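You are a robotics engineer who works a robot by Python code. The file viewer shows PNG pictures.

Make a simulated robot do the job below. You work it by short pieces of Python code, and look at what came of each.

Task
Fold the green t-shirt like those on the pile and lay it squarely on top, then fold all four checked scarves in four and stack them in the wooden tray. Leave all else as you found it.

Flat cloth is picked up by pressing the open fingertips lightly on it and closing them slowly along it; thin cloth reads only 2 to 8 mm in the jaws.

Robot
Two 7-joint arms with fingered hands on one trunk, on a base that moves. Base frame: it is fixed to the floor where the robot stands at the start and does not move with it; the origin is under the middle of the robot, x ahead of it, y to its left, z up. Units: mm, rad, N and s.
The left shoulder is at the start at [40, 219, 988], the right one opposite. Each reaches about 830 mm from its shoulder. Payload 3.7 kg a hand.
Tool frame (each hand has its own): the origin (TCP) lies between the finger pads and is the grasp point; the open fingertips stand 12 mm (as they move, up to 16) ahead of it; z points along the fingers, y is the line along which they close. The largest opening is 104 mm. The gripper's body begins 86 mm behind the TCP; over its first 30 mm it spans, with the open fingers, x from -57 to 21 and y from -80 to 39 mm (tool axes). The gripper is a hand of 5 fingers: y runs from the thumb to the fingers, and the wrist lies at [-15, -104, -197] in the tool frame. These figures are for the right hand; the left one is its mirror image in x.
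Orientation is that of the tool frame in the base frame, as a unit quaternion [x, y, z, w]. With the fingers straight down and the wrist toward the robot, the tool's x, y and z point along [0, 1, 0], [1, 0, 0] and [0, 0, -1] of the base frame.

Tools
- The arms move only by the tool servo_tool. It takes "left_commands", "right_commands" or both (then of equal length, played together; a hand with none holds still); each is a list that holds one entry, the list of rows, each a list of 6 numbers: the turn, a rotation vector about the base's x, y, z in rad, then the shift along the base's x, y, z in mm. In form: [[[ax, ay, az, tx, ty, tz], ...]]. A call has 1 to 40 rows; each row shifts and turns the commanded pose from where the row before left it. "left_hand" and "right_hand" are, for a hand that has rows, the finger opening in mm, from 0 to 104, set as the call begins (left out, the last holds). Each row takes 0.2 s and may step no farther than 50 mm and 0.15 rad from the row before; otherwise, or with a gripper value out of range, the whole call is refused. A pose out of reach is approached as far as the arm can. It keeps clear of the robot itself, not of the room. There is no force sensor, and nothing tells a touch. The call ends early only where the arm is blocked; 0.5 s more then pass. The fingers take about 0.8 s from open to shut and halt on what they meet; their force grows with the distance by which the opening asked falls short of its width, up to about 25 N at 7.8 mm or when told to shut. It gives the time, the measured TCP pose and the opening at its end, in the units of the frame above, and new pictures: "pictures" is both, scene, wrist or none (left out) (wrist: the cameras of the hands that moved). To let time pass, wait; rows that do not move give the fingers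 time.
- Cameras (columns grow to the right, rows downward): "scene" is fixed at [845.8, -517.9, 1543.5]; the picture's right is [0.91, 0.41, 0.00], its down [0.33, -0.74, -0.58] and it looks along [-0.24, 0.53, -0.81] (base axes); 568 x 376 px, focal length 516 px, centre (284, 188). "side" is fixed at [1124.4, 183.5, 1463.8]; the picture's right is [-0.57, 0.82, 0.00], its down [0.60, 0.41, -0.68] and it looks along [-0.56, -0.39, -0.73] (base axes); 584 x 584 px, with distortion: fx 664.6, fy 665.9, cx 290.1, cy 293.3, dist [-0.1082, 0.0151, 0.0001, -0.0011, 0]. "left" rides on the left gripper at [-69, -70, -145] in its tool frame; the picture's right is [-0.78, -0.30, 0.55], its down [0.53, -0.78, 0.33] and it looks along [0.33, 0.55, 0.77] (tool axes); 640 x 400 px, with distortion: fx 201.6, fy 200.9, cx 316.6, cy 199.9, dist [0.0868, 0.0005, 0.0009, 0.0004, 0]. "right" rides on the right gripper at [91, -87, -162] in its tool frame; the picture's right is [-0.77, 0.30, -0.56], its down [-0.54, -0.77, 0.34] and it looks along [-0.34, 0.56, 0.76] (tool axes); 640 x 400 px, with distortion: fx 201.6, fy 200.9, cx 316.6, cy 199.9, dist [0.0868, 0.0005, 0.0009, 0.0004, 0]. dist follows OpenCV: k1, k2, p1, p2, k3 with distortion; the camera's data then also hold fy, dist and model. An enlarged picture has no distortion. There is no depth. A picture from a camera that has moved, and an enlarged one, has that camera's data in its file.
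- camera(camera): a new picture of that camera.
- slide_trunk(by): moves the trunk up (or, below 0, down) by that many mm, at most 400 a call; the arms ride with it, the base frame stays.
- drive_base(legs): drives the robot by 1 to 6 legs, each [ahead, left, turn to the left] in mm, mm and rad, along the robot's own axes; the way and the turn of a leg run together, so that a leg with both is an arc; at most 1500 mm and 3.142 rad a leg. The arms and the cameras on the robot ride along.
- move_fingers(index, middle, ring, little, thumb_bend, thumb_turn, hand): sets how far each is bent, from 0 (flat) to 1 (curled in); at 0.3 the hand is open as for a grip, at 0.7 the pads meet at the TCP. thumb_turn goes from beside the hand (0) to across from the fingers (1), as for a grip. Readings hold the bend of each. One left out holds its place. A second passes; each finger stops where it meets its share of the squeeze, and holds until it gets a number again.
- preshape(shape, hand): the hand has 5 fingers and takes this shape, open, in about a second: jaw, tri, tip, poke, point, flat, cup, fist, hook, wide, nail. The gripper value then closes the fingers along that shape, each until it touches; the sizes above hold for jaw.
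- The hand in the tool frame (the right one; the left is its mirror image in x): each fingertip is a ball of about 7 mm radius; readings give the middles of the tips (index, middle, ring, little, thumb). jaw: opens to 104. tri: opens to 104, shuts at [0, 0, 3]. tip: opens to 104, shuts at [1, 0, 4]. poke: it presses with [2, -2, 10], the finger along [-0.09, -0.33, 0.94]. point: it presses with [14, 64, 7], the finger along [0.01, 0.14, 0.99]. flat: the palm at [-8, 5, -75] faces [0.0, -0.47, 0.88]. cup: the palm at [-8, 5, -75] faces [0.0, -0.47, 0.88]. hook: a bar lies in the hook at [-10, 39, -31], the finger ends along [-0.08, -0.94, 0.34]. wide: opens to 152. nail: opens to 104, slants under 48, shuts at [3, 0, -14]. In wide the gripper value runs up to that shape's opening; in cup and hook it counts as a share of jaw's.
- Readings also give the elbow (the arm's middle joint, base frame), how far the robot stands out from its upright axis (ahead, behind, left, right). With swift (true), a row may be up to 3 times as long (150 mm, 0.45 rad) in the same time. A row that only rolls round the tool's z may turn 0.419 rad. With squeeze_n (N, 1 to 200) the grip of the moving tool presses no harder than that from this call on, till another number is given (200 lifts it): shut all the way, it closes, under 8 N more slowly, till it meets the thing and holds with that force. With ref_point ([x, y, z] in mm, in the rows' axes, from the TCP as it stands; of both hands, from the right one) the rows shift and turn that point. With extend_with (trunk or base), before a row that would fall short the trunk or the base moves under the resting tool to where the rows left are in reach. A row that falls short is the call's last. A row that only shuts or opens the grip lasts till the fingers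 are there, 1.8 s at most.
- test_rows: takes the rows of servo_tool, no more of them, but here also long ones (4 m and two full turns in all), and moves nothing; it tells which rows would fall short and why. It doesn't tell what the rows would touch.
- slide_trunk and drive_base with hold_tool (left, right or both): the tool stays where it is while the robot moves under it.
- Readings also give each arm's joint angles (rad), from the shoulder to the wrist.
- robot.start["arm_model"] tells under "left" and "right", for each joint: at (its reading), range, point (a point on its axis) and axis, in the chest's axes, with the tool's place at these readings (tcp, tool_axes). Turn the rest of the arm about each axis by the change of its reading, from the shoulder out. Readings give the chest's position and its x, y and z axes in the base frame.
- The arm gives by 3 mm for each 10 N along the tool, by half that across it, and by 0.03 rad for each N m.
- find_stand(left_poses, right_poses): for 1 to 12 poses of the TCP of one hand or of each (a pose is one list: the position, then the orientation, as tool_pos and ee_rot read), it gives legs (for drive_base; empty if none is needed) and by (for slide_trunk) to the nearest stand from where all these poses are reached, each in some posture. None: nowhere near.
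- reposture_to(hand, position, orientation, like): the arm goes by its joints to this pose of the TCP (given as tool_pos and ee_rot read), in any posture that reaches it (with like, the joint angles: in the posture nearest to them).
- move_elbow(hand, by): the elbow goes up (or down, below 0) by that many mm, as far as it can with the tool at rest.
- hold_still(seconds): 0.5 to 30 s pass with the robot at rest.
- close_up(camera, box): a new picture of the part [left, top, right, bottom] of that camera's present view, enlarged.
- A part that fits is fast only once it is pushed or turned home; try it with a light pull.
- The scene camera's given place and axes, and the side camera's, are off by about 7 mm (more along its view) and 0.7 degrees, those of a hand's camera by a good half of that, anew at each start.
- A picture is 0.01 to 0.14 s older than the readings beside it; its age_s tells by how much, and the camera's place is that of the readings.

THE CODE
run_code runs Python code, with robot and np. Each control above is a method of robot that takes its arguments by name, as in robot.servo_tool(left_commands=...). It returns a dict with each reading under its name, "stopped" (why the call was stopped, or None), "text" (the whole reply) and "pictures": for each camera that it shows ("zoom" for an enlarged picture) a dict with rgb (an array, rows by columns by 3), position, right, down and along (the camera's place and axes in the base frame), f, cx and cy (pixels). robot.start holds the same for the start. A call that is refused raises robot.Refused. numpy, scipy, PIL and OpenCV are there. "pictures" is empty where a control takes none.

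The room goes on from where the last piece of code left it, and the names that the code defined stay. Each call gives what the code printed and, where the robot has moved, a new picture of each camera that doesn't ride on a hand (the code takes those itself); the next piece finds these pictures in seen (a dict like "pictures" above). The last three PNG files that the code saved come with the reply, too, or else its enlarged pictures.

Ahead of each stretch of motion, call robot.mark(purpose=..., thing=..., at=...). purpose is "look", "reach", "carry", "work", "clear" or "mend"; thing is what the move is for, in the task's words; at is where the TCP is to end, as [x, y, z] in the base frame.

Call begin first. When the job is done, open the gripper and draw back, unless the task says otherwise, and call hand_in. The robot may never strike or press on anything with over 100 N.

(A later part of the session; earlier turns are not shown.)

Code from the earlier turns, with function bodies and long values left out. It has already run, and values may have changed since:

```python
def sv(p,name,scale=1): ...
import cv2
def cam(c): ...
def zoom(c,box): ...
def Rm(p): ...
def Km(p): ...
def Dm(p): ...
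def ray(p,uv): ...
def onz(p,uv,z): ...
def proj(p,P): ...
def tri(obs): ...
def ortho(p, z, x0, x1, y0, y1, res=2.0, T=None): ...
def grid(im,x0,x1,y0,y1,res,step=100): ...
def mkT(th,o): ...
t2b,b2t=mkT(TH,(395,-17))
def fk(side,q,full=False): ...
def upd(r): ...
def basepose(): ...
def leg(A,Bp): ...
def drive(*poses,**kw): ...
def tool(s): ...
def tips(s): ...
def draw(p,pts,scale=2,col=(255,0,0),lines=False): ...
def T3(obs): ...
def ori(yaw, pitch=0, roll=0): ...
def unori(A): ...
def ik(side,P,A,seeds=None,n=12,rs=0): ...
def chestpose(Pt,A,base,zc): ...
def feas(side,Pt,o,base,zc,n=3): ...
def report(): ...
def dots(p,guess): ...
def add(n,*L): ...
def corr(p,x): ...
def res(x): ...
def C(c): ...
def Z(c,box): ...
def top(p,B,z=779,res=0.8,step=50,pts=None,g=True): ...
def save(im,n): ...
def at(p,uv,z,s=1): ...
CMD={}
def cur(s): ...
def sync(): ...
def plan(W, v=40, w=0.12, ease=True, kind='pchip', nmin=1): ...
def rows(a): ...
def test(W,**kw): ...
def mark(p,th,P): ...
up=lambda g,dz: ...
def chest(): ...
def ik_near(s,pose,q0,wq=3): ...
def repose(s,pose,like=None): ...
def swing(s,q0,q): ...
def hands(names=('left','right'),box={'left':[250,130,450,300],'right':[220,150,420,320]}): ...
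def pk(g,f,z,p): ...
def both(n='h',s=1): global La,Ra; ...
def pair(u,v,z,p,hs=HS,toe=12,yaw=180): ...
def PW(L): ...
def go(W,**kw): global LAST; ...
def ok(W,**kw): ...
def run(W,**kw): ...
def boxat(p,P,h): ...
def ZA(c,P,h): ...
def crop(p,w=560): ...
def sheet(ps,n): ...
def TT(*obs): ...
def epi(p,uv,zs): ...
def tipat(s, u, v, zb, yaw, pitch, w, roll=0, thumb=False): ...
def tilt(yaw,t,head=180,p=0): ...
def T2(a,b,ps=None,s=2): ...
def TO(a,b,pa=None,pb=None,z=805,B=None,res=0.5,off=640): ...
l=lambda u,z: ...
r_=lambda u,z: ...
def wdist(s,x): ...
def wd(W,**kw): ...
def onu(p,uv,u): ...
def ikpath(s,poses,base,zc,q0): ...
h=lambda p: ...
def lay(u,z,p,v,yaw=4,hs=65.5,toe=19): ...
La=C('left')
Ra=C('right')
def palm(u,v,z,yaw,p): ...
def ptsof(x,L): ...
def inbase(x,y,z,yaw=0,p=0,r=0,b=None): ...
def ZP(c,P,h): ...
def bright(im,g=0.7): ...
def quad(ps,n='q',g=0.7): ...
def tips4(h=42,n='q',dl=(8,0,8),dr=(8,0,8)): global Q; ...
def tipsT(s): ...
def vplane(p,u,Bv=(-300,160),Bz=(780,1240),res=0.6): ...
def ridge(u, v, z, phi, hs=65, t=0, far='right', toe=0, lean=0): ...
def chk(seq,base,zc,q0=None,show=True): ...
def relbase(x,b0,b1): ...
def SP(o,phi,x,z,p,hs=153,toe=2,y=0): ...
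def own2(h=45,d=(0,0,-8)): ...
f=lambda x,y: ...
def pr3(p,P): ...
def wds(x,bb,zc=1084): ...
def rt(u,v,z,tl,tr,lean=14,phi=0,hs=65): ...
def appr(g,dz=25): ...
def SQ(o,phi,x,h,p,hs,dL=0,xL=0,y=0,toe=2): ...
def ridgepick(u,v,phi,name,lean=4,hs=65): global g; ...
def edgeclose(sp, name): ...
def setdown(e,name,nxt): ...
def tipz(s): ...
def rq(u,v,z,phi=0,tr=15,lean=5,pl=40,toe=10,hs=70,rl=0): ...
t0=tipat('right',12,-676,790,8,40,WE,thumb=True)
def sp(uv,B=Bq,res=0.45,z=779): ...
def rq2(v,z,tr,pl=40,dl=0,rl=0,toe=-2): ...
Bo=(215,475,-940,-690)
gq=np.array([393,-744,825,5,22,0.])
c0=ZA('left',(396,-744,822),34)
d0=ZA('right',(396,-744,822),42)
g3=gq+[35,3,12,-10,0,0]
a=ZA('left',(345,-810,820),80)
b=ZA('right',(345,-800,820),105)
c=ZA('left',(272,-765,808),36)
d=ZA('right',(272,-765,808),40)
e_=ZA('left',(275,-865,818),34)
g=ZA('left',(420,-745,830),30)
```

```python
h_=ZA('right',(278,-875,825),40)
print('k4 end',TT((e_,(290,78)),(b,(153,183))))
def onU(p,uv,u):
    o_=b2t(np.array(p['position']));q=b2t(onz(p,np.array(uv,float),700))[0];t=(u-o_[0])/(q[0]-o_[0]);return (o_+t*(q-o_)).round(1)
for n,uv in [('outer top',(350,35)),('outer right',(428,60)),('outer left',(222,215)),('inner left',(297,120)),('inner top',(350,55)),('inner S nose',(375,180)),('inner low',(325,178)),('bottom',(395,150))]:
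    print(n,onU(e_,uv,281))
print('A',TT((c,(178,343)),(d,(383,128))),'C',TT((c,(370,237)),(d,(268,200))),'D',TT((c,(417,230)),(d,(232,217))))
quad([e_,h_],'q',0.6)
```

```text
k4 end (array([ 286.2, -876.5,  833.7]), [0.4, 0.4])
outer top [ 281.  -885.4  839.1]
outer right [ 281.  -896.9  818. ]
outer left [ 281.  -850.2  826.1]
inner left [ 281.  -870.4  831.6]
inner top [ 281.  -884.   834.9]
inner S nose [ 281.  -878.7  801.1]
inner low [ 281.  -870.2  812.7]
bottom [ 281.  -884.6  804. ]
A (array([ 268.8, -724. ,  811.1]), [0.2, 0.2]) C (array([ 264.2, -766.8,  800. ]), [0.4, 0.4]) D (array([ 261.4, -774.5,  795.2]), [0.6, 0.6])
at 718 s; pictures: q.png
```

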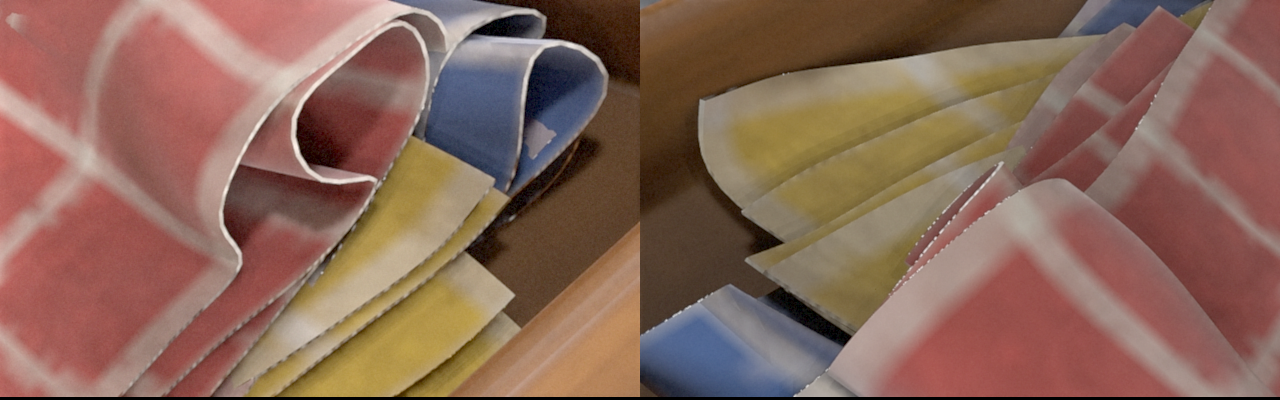

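```python
tg=tipat('left',292,-886,815,-2,42,20,thumb=True);print(tg)
mark('mend','red checked scarf',tg)
run({'left':[tg+[-42,20,44,-4,-8,0],tg+[-27,0,11,0,0,0]]},grip=20,v=20)
c=ZA('left',(280,-886,824),30);d=ZA('right',(275,-886,826),40)
quad([c,d],'q',0.6)
```

```text
[ 303.  -886.4  839.4   -2.    42.     0. ]
left [ 275.6 -886.2  850.4   -2.    42.     0. ] err [-0.4  0.2 -0.  -0.  -0.   0. ] w 18.7 t 720.1
at 720 s; pictures: scene, side, q.png
```

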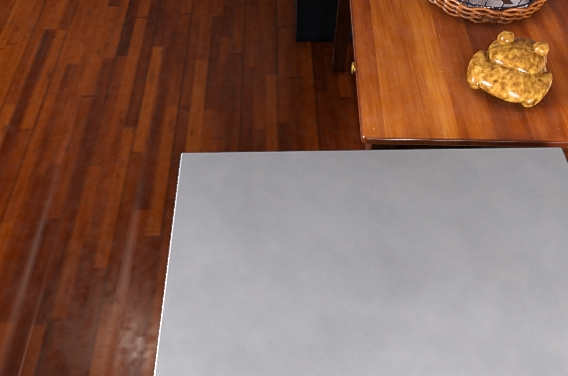

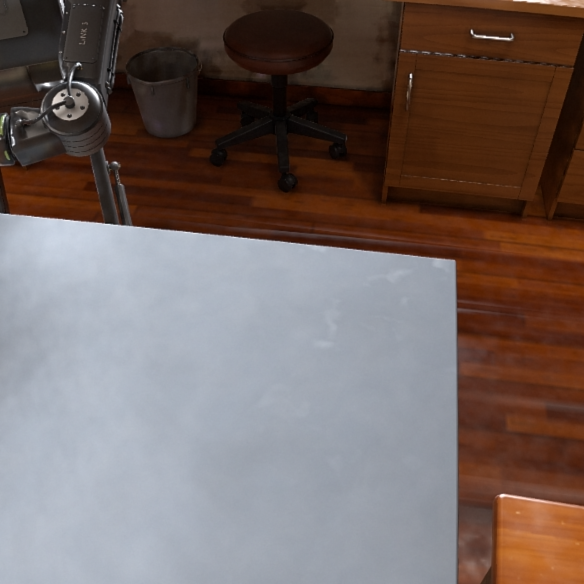

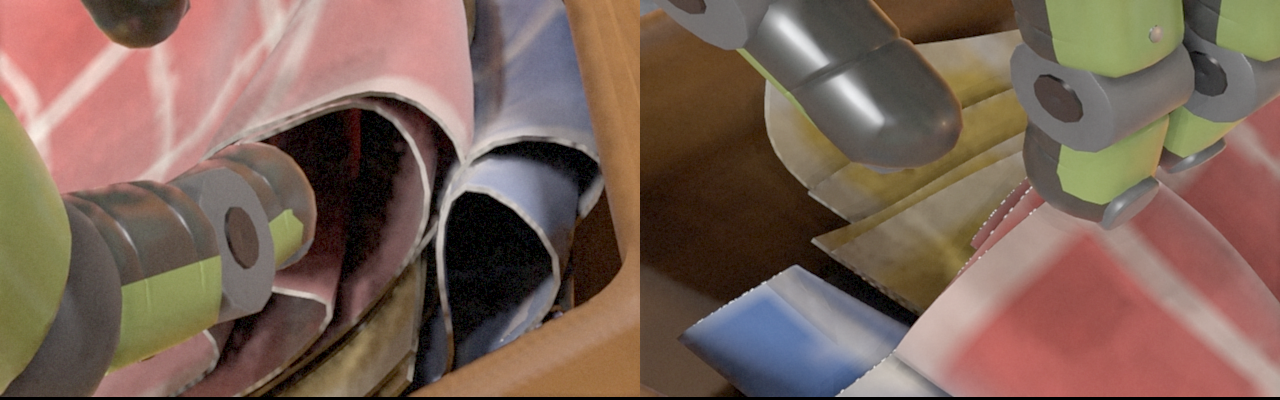

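```python
th=tipsT('left') if 'tipsT' in globals() else None
print(th)
im=bright(c['rgb'],0.6).copy()
t0=np.array(th[4]) if th is not None else None
for dlt in [(0,0,0),(16,0,-7),(27,0,-11)]:
    uv=proj(c,t2b(t0+np.array(dlt)))[0];cv2.circle(im,(int(uv[0]),int(uv[1])),int(7*c['f']/np.linalg.norm(t2b(t0+np.array(dlt))-np.array(c['position']))),(0,255,0),1)
save(im,'q')
print('ceil',TT((c,(350,92)),(e_,(395,12))),'right',TT((c,(428,190)),(e_,(420,45))),'nose',TT((c,(333,303)),(e_,(375,180))))
```

```text
[[ 291. -895.  859.]
 [ 292. -879.  859.]
 [ 264. -886.  837.]]
Traceback (most recent call last):
  File "code278", line 4, in <module>
    t0=np.array(th[4]) if th is not None else None
                ~~^^^
IndexError: index 4 is out of bounds for axis 0 with size 3
at 720 s; pictures: none, as the robot has not moved
```

```python
t0=np.array(th[2],float);im=np.ascontiguousarray(bright(c['rgb'],0.6))
for dlt in [(0,0,0),(16,0,-9),(27,0,-12)]:
    uv=proj(c,t2b(t0+np.array(dlt)))[0];cv2.circle(im,(int(uv[0]),int(uv[1])),int(7*c['f']/np.linalg.norm(t2b(t0+np.array(dlt))-np.array(c['position']))),(0,255,0),1)
save(im,'q')
print('ceil',TT((c,(350,92)),(e_,(395,12))),'right',TT((c,(428,190)),(e_,(420,45))),'nose',TT((c,(333,303)),(e_,(375,180))))
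```

```text
ceil (array([ 284.2, -897.2,  832.4]), [1.4, 1.4]) right (array([ 284.1, -899. ,  816.2]), [1.3, 1.3]) nose (array([ 278.1, -876.7,  808.7]), [1.5, 1.5])
at 720 s; pictures: q.png
```

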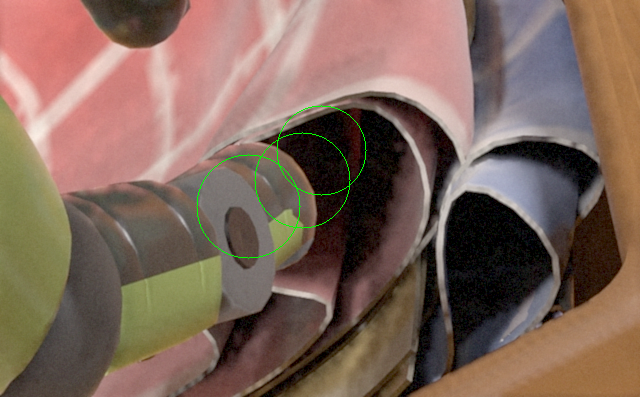

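```python
tg2=tg+[0,-0.5,-3,0,0,0]
run({'left':[tg2+[-14,0,3,0,0,0],tg2]},v=8)
c=ZA('left',(292,-886,826),30);d=ZA('right',(290,-886,828),40)
run({'left':[tg2+[0,0,3,0,0,0]]},grip=0,sq=8,hold=3,v=6,ease=False)
c2=ZA('left',(296,-886,830),30);d2=ZA('right',(296,-886,832),40)
quad([c,d,c2,d2],'q',0.6)
```

```text
left [ 302.6 -885.7  836.4   -2.    42.     0. ] err [-0.4  1.2 -0.  -0.  -0.   0. ] w 18.7 t 721.6
left [ 302.9 -886.7  839.1   -2.    42.     0. ] err [-0.1  0.2 -0.3 -0.  -0.   0. ] w 0.0 t 722.8
at 723 s; pictures: scene, side, q.png
```

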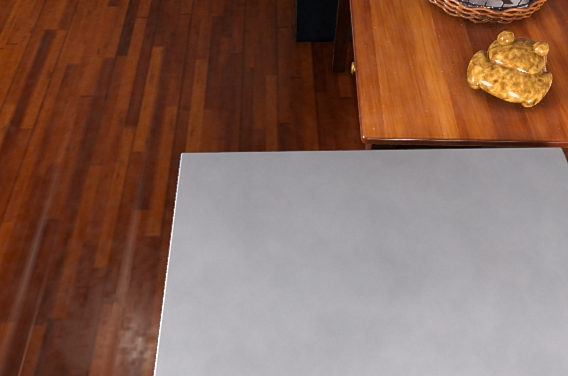

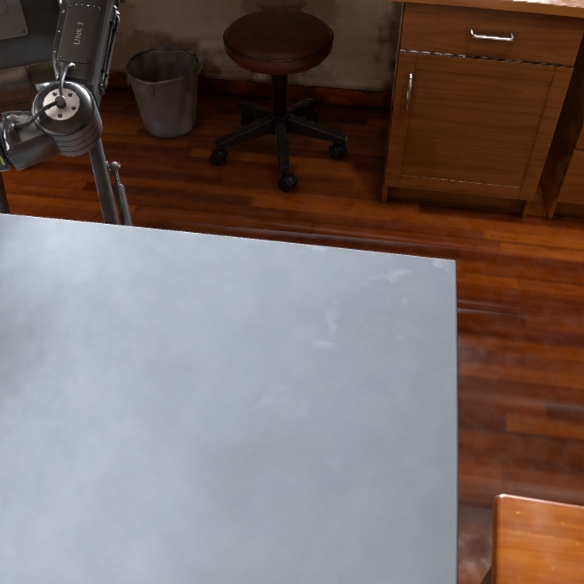

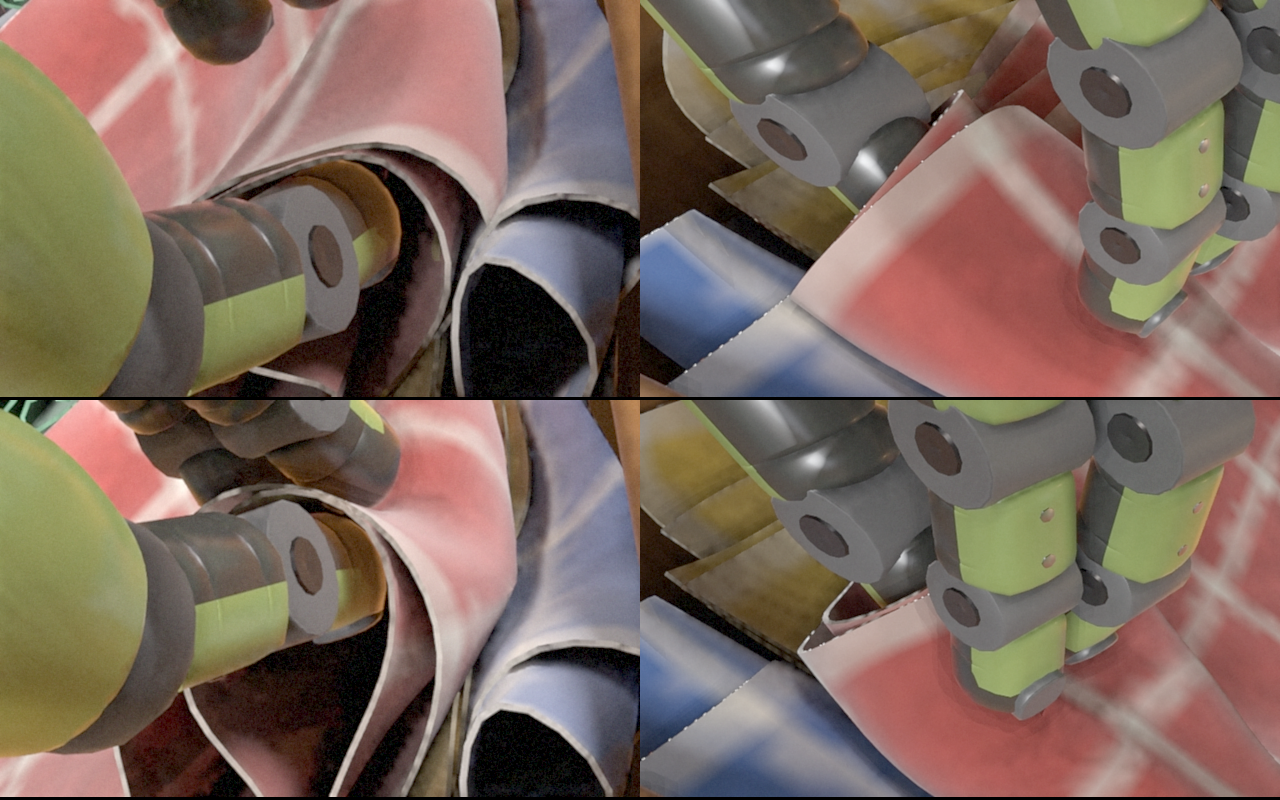

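```python
HSq=69;U=358
up_=[rq2(-862,880,18,41,dl=-12,toe=2),rq2(-810,945,18,40,dl=-10,toe=2),rq2(-750,1002,18,40,dl=-8,toe=2),rq2(-668,998,18,40,dl=-8,toe=1)]
up_[0][0][0]+=8
mark('mend','red checked scarf',up_[-1][0])
run(PW(up_),grip=0,sq=10,v=22)
robot.hold_still(seconds=0.5)
both()
a=ZA('left',(320,-668,880),105);b=ZA('right',(330,-668,880),110)
quad([a,b],'q',0.7)
```

```text
left [ 286.6 -667.1 1004.    -1.4   40.2    0.1] err [-0.4  0.9  1.  -0.4  0.2  0.1] w 0.0 t 726.8
right [ 424.5 -666.7 1000.1   90.    18.1   -4.8] err [-2.5  1.3  2.1  0.   0.1  0.2] w 0.0 t 726.8
at 729 s; pictures: scene, side, h.png, q.png
```

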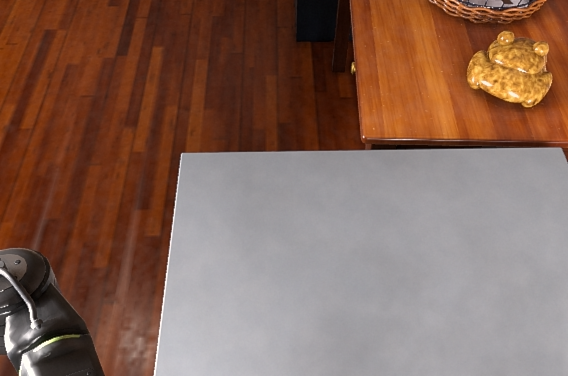

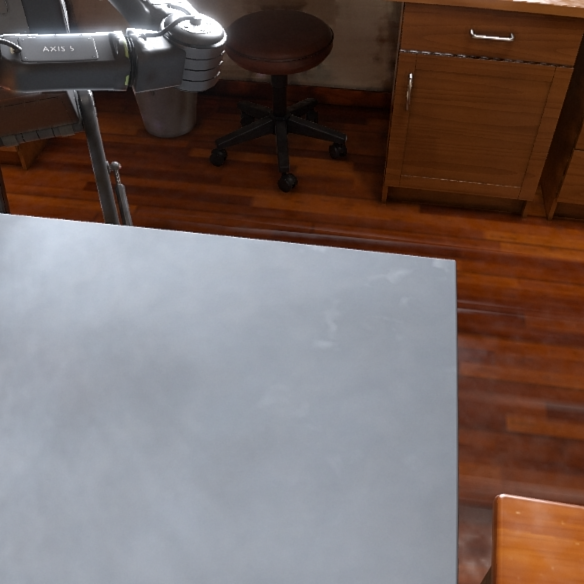

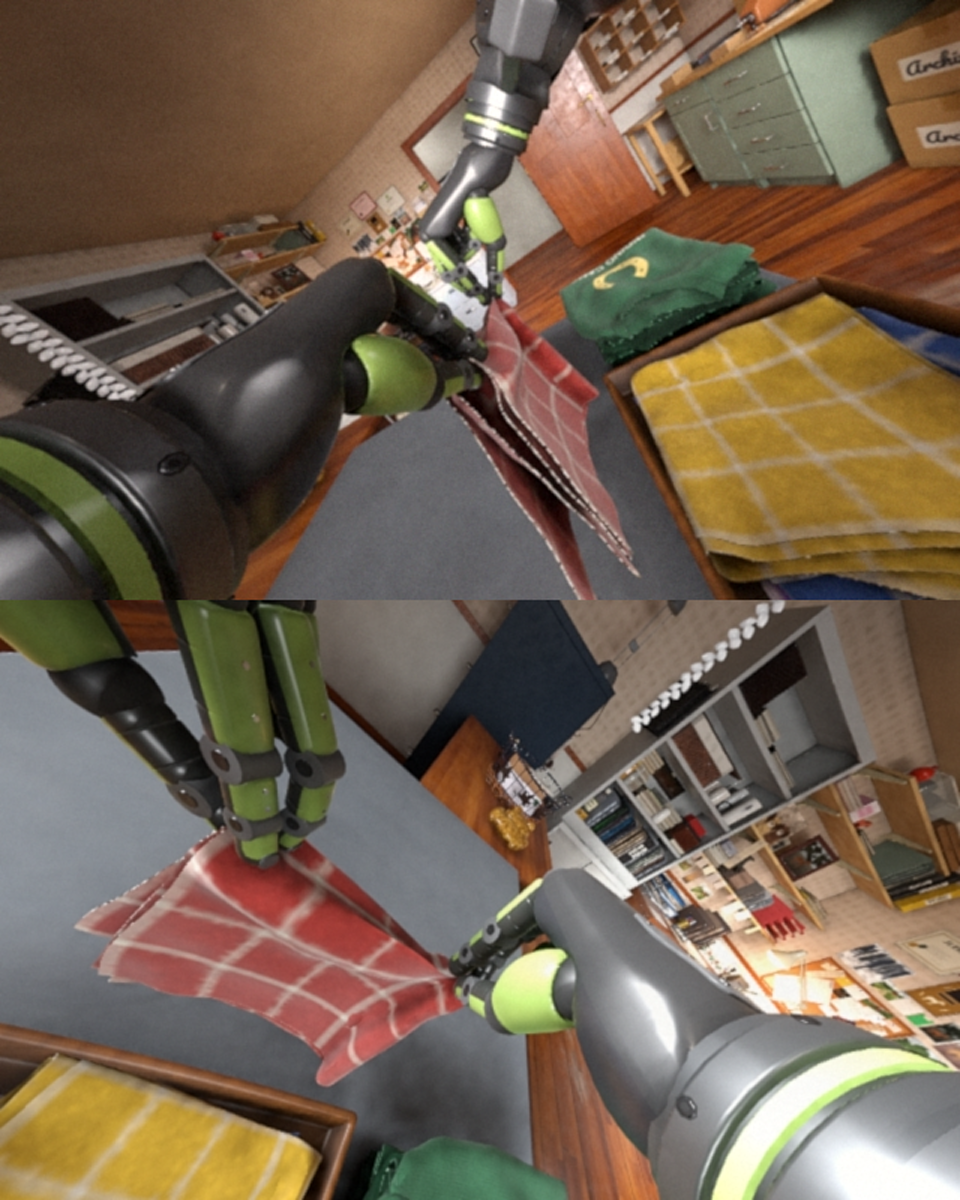

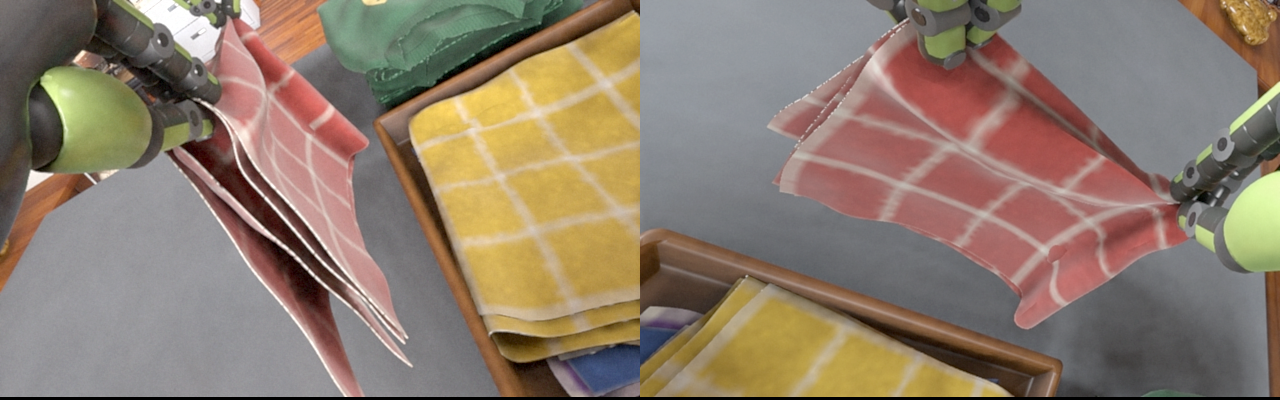

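```python
print('low outer',TT((a,(408,338)),(b,(140,192))))
print('top inner',TT((a,(412,366)),(b,(133,182))))
a3=ZA('left',(245,-655,850),45)
print('R far',TT((a,(367,143)),(b,(385,328))))
quad([a3,ZA('right',(250,-665,855),45)],'q',0.7)
```

```text
low outer (array([ 262.8, -686.4,  851.9]), [0.5, 0.5])
top inner (array([ 255.6, -681.4,  845.1]), [0.1, 0.1])
R far (array([ 420.4, -699.7,  834.5]), [0.8, 0.8])
at 729 s; pictures: q.png
```

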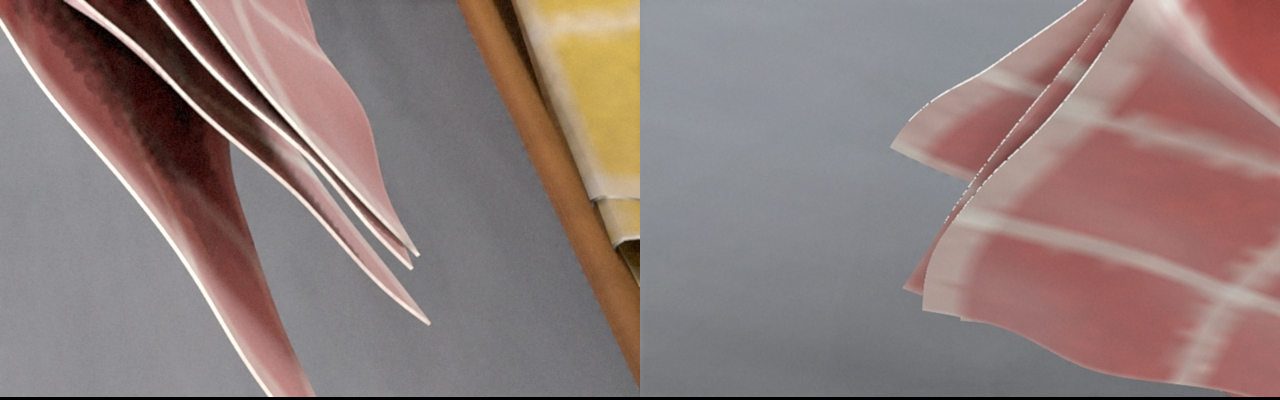

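```python
def pr2(n,f_,pl=40,toe=2,U_=359):
    return np.array([U_-HSq-2,n[0],n[1],-toe,pl,0.]),np.array([U_+HSq,f_[0],f_[1],90,18,-5.])
seq=[pr2((-660,944),(-664,953)),pr2((-718,941),(-722,948)),pr2((-783,912),(-792,914),toe=4),pr2((-828,877),(-846,875),38,6),pr2((-856,851),(-870,859),36,6),pr2((-874,838),(-884,846),35,6)]
mark('carry','red checked scarf',seq[-1][1])
run(PW(seq[:4]),v=20)
both()
a=ZA('left',(320,-770,825),95);b=ZA('right',(345,-770,825),105)
quad([a,b],'q',0.7)
save(np.hstack([top(La,Bo,z=812,res=0.5),top(Ra,Bo,z=815,res=0.5)]),'t')
```

```text
left [ 288.5 -825.9  877.8   -6.    38.2    0.1] err [ 0.5  2.1  0.8 -0.   0.2  0.1] w 0.0 t 732.9
right [ 425.7 -845.1  876.2   89.9   18.2   -4.7] err [-2.3  0.9  1.2 -0.1  0.2  0.3] w 0.0 t 732.9
at 733 s; pictures: scene, side, h.png, q.png, t.png
```

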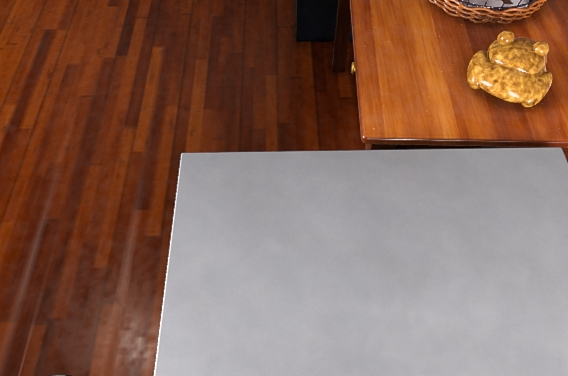

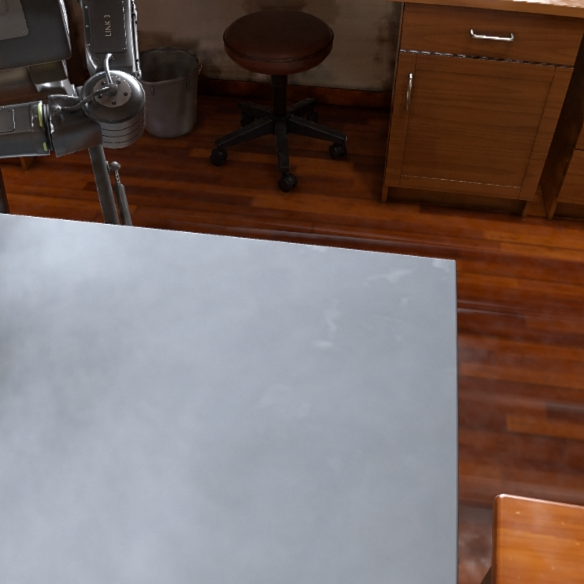

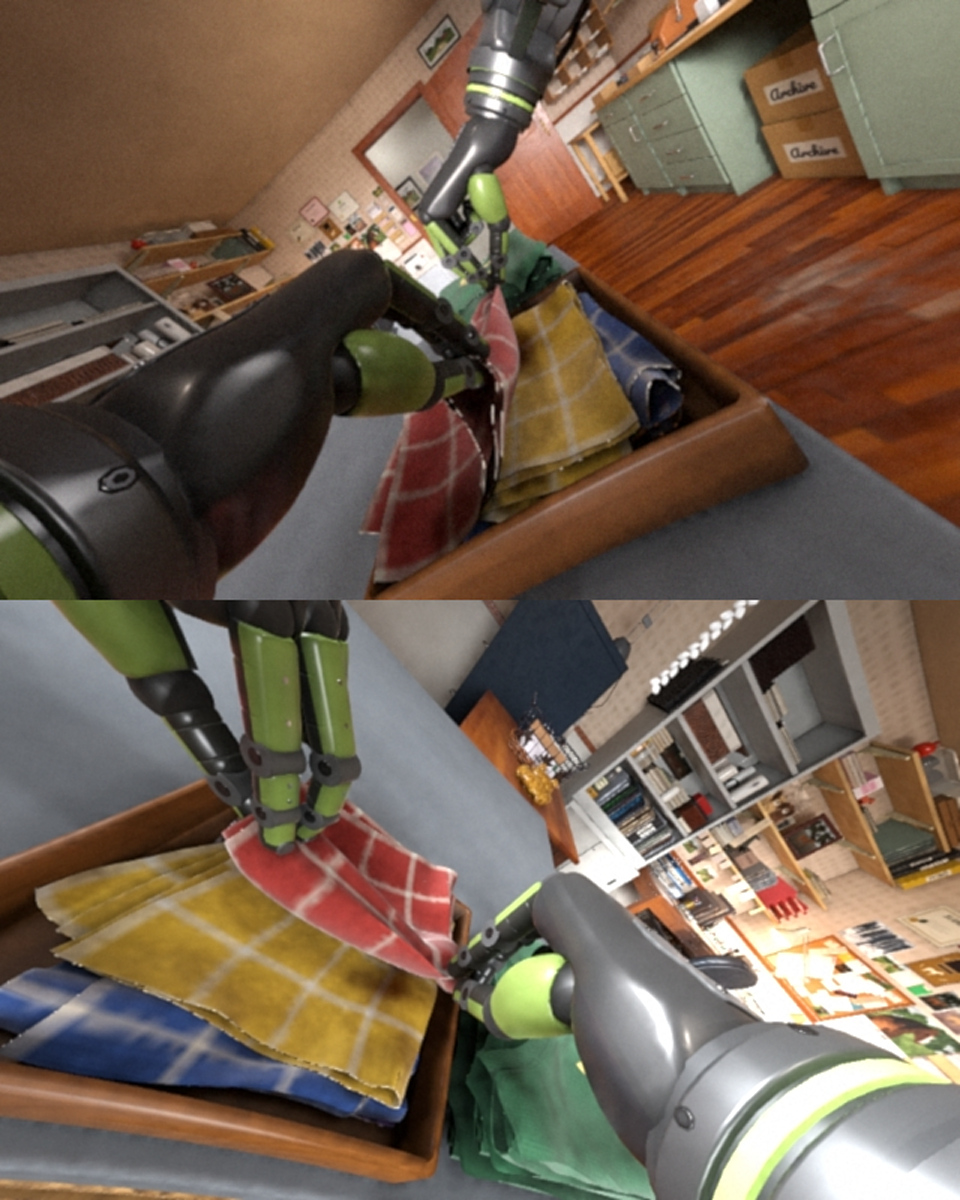

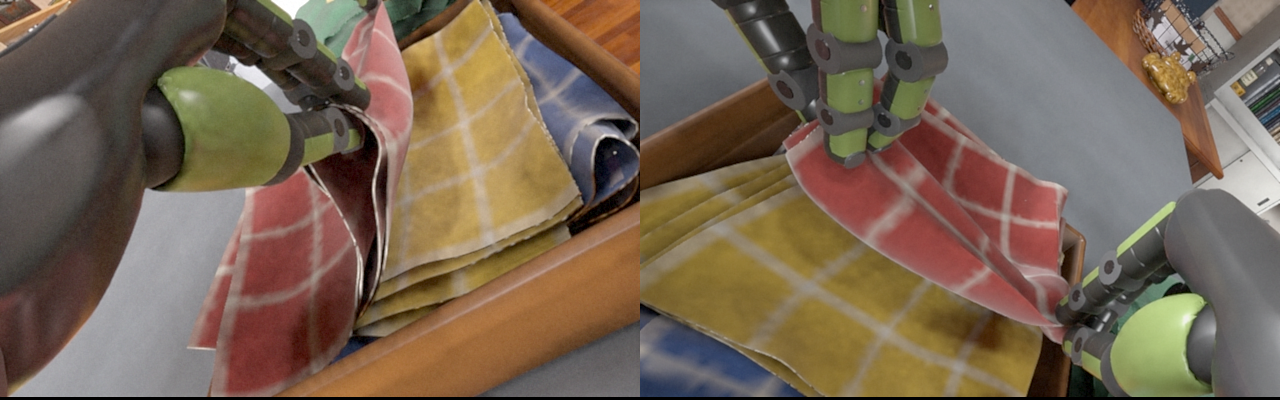

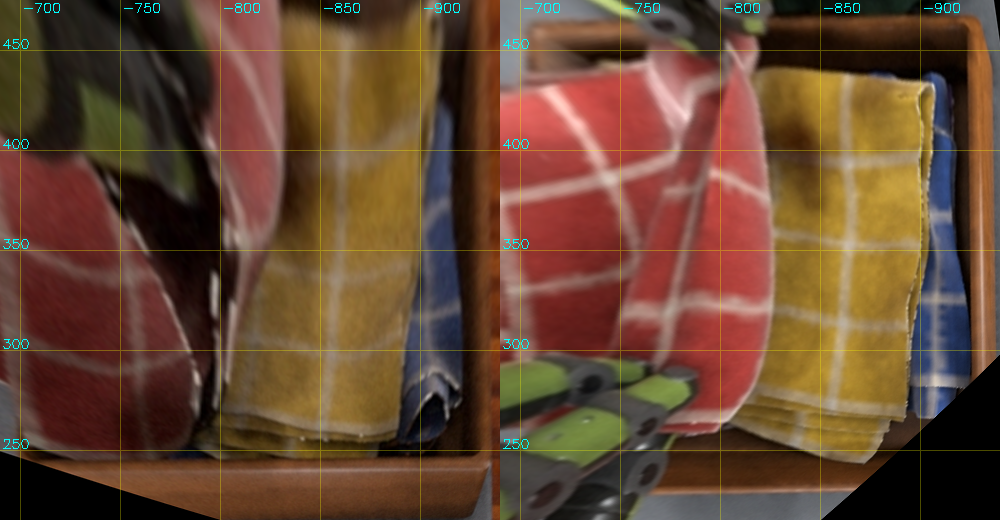

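```python
run(PW([pr2((-860,864),(-868,862),36,6)]),v=12)
both()
a=ZA('left',(320,-770,825),95);b=ZA('right',(345,-770,825),105)
quad([a,b],'q',0.7)
save(np.hstack([top(La,Bo,z=815,res=0.5),top(Ra,Bo,z=818,res=0.5)]),'t')
```

```text
left [ 288.4 -858.1  864.9   -5.9   36.3    0. ] err [0.4 1.9 0.9 0.1 0.3 0. ] w 0.0 t 734.1
right [ 425.8 -867.4  863.1   89.8   18.2   -4.7] err [-2.2  0.6  1.1 -0.2  0.2  0.3] w 0.0 t 734.1
at 734 s; pictures: scene, side, h.png, q.png, t.png
```

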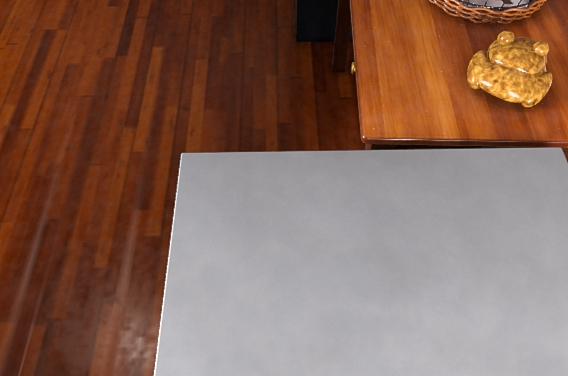

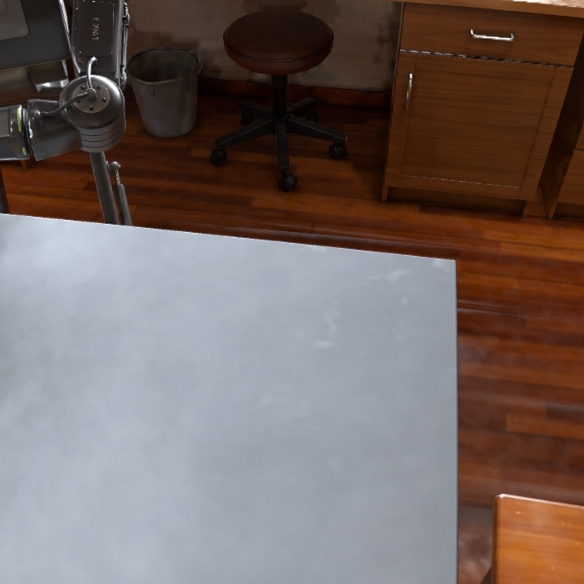

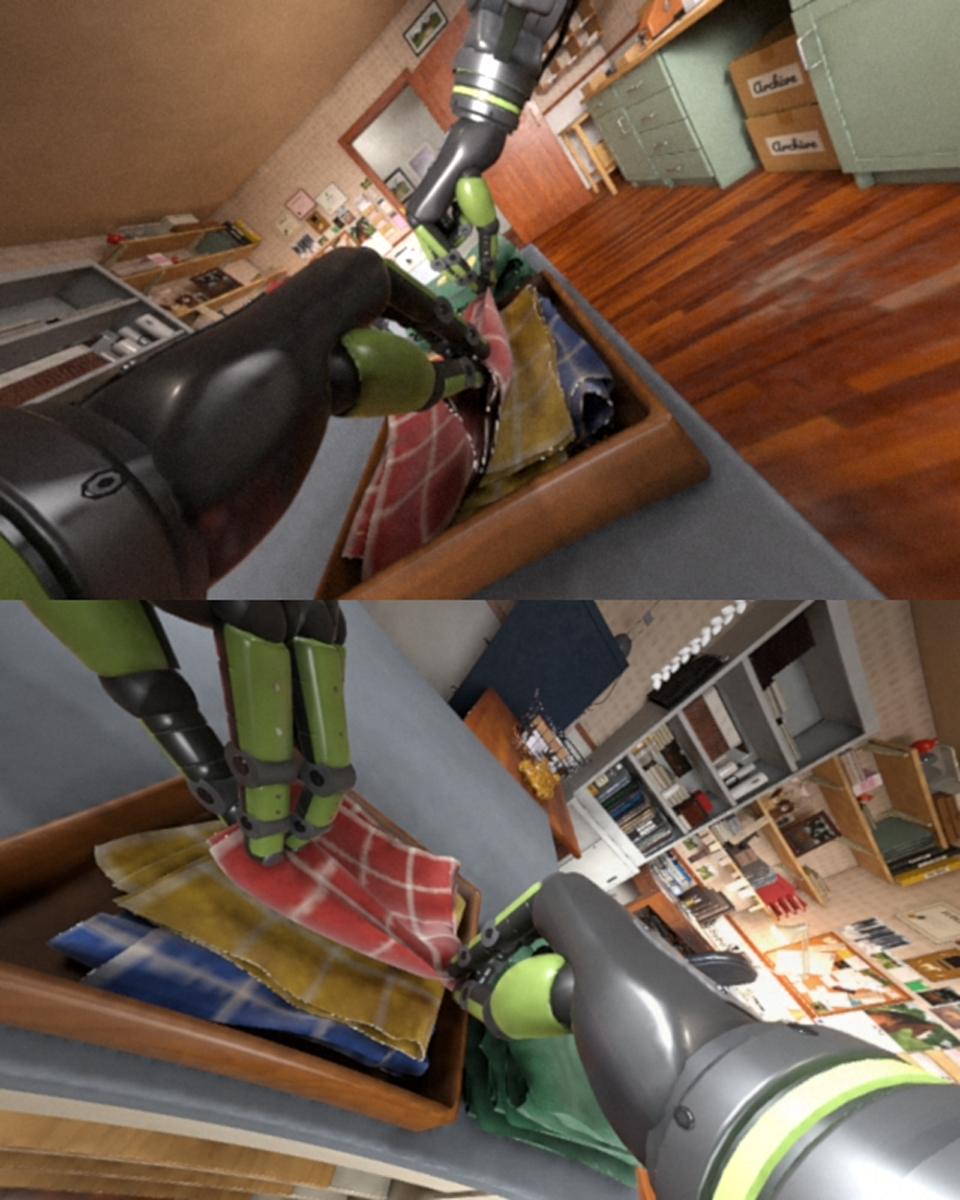

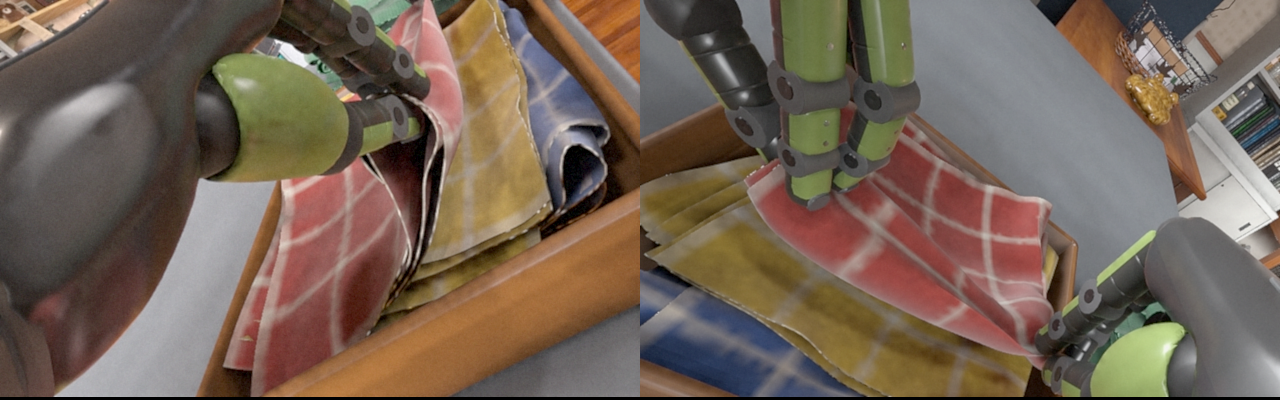

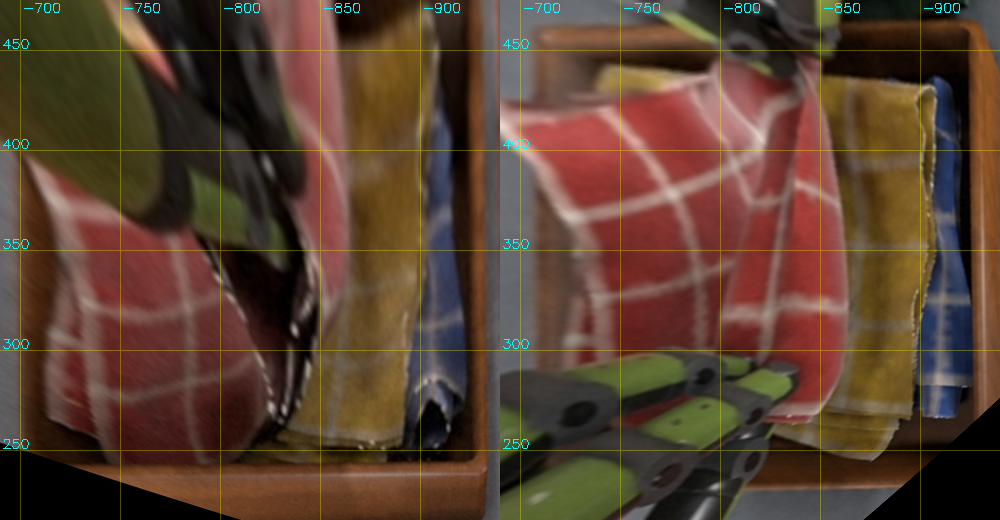

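```python
run(PW([pr2((-875,850),(-880,854),35,6,360),pr2((-887,837),(-889,845),35,6,361)]),v=10)
both()
a=ZA('left',(320,-800,820),95);b=ZA('right',(345,-800,820),105)
quad([a,b],'q',0.7)
save(np.hstack([top(La,Bo,z=812,res=0.5),top(Ra,Bo,z=815,res=0.5)]),'t')
```

```text
left [ 290.3 -884.9  838.6   -5.8   35.1    0. ] err [0.3 2.1 1.6 0.2 0.1 0. ] w 0.0 t 735.5
right [ 427.8 -888.3  845.3   89.9   18.2   -4.7] err [-2.2  0.7  0.3 -0.1  0.2  0.3] w 0.0 t 735.5
at 736 s; pictures: scene, side, h.png, q.png, t.png
```

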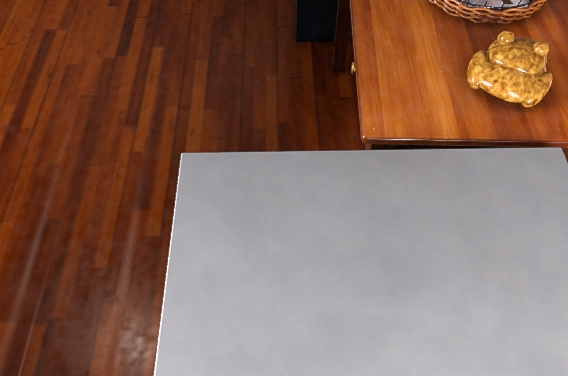

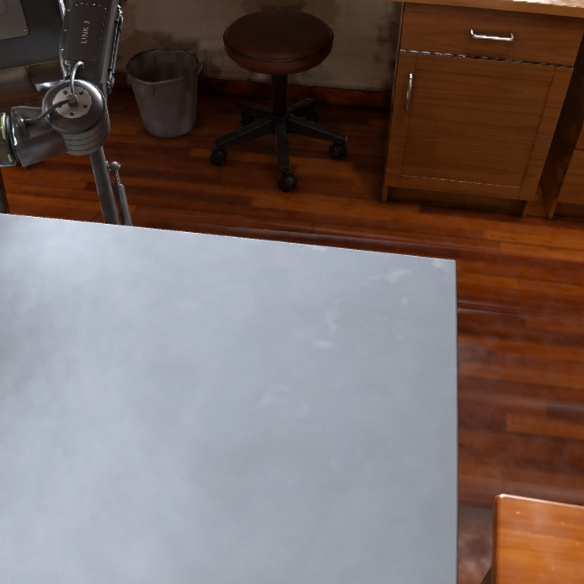

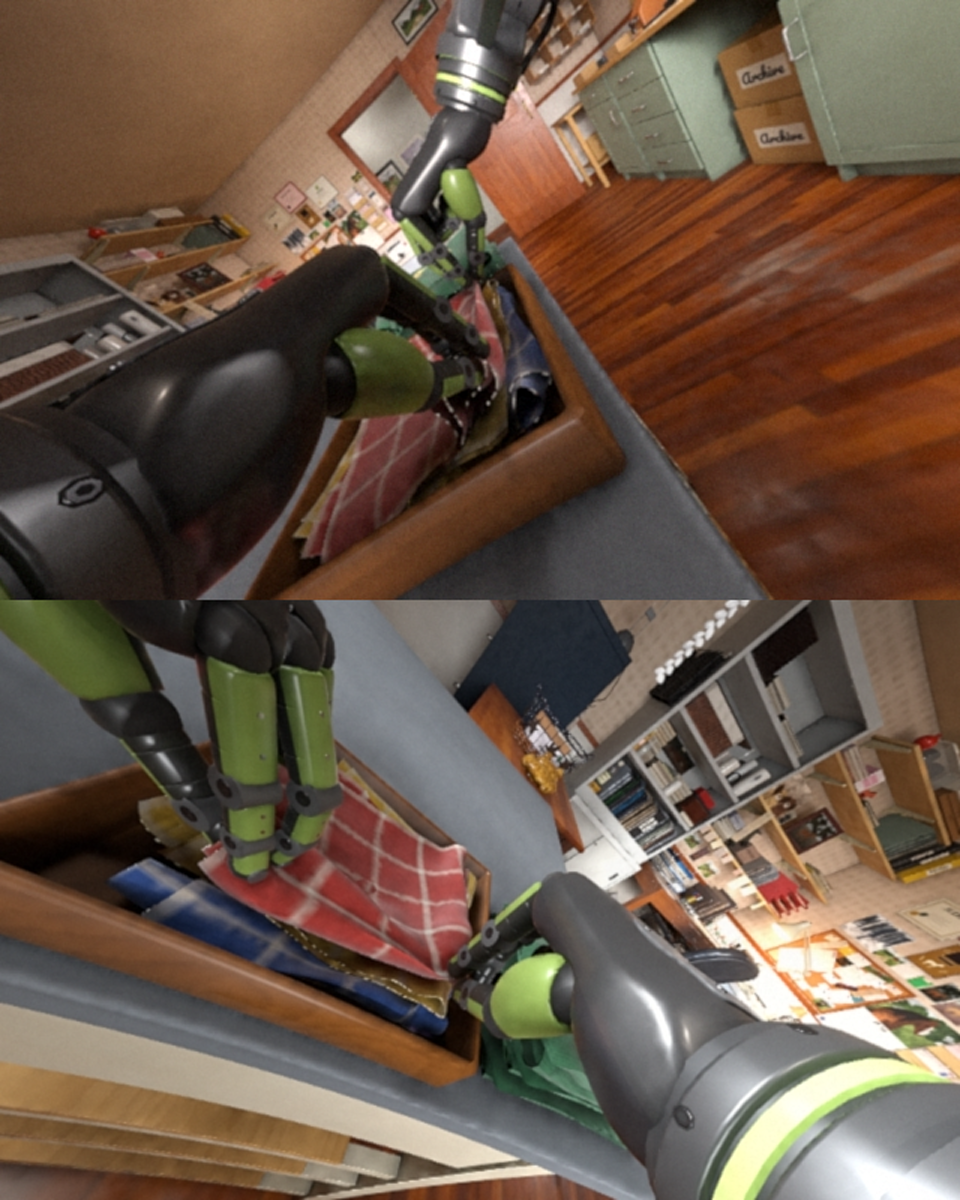

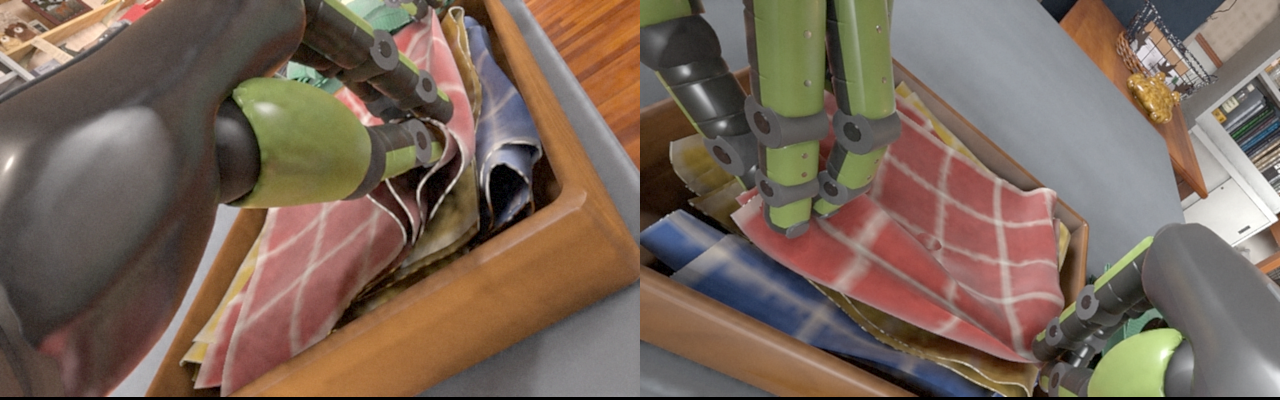

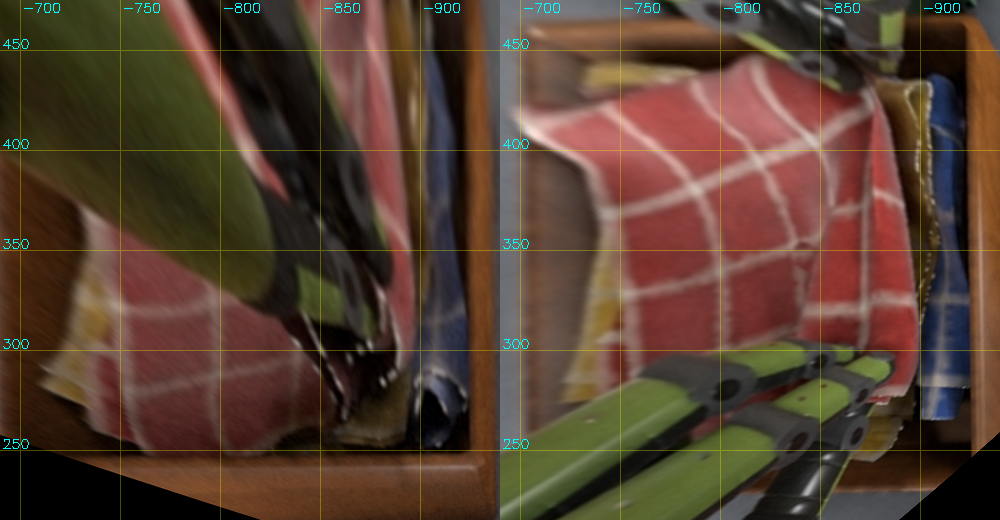

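```python
l0,r0=CMD['left'].copy(),CMD['right'].copy()
mark('clear','red checked scarf',(300,-745,905))
run({'left':[l0+[-5,-3,5,0,0,0]]},grip=22,hold=1,v=8,ease=False)
run({'left':[l0+[-28,-2,24,0,-3,0],np.array([262,-825,895,-10,28,0.]),np.array([300,-745,912,-14,24,1.])]},v=20)
both()
a=ZA('left',(345,-805,820),85);b=ZA('right',(345,-800,820),105)
c=ZA('left',(262,-755,808),36);d=ZA('right',(262,-755,808),42)
quad([a,b,c,d],'q',0.65)
save(np.hstack([top(La,Bo,z=812,res=0.5),top(Ra,Bo,z=812,res=0.5)]),'t')
```

```text
left [ 284.2 -888.8  842.5   -5.9   34.9   -0.1] err [-0.8  1.2  0.5  0.1 -0.1 -0.1] w 22.1 t 736.4
left [ 299.9 -743.4  912.6  -13.7   24.3    0.9] err [-0.1  1.6  0.6  0.3  0.3 -0.1] w 22.5 t 739.4
at 739 s; pictures: scene, side, h.png, q.png, t.png
```

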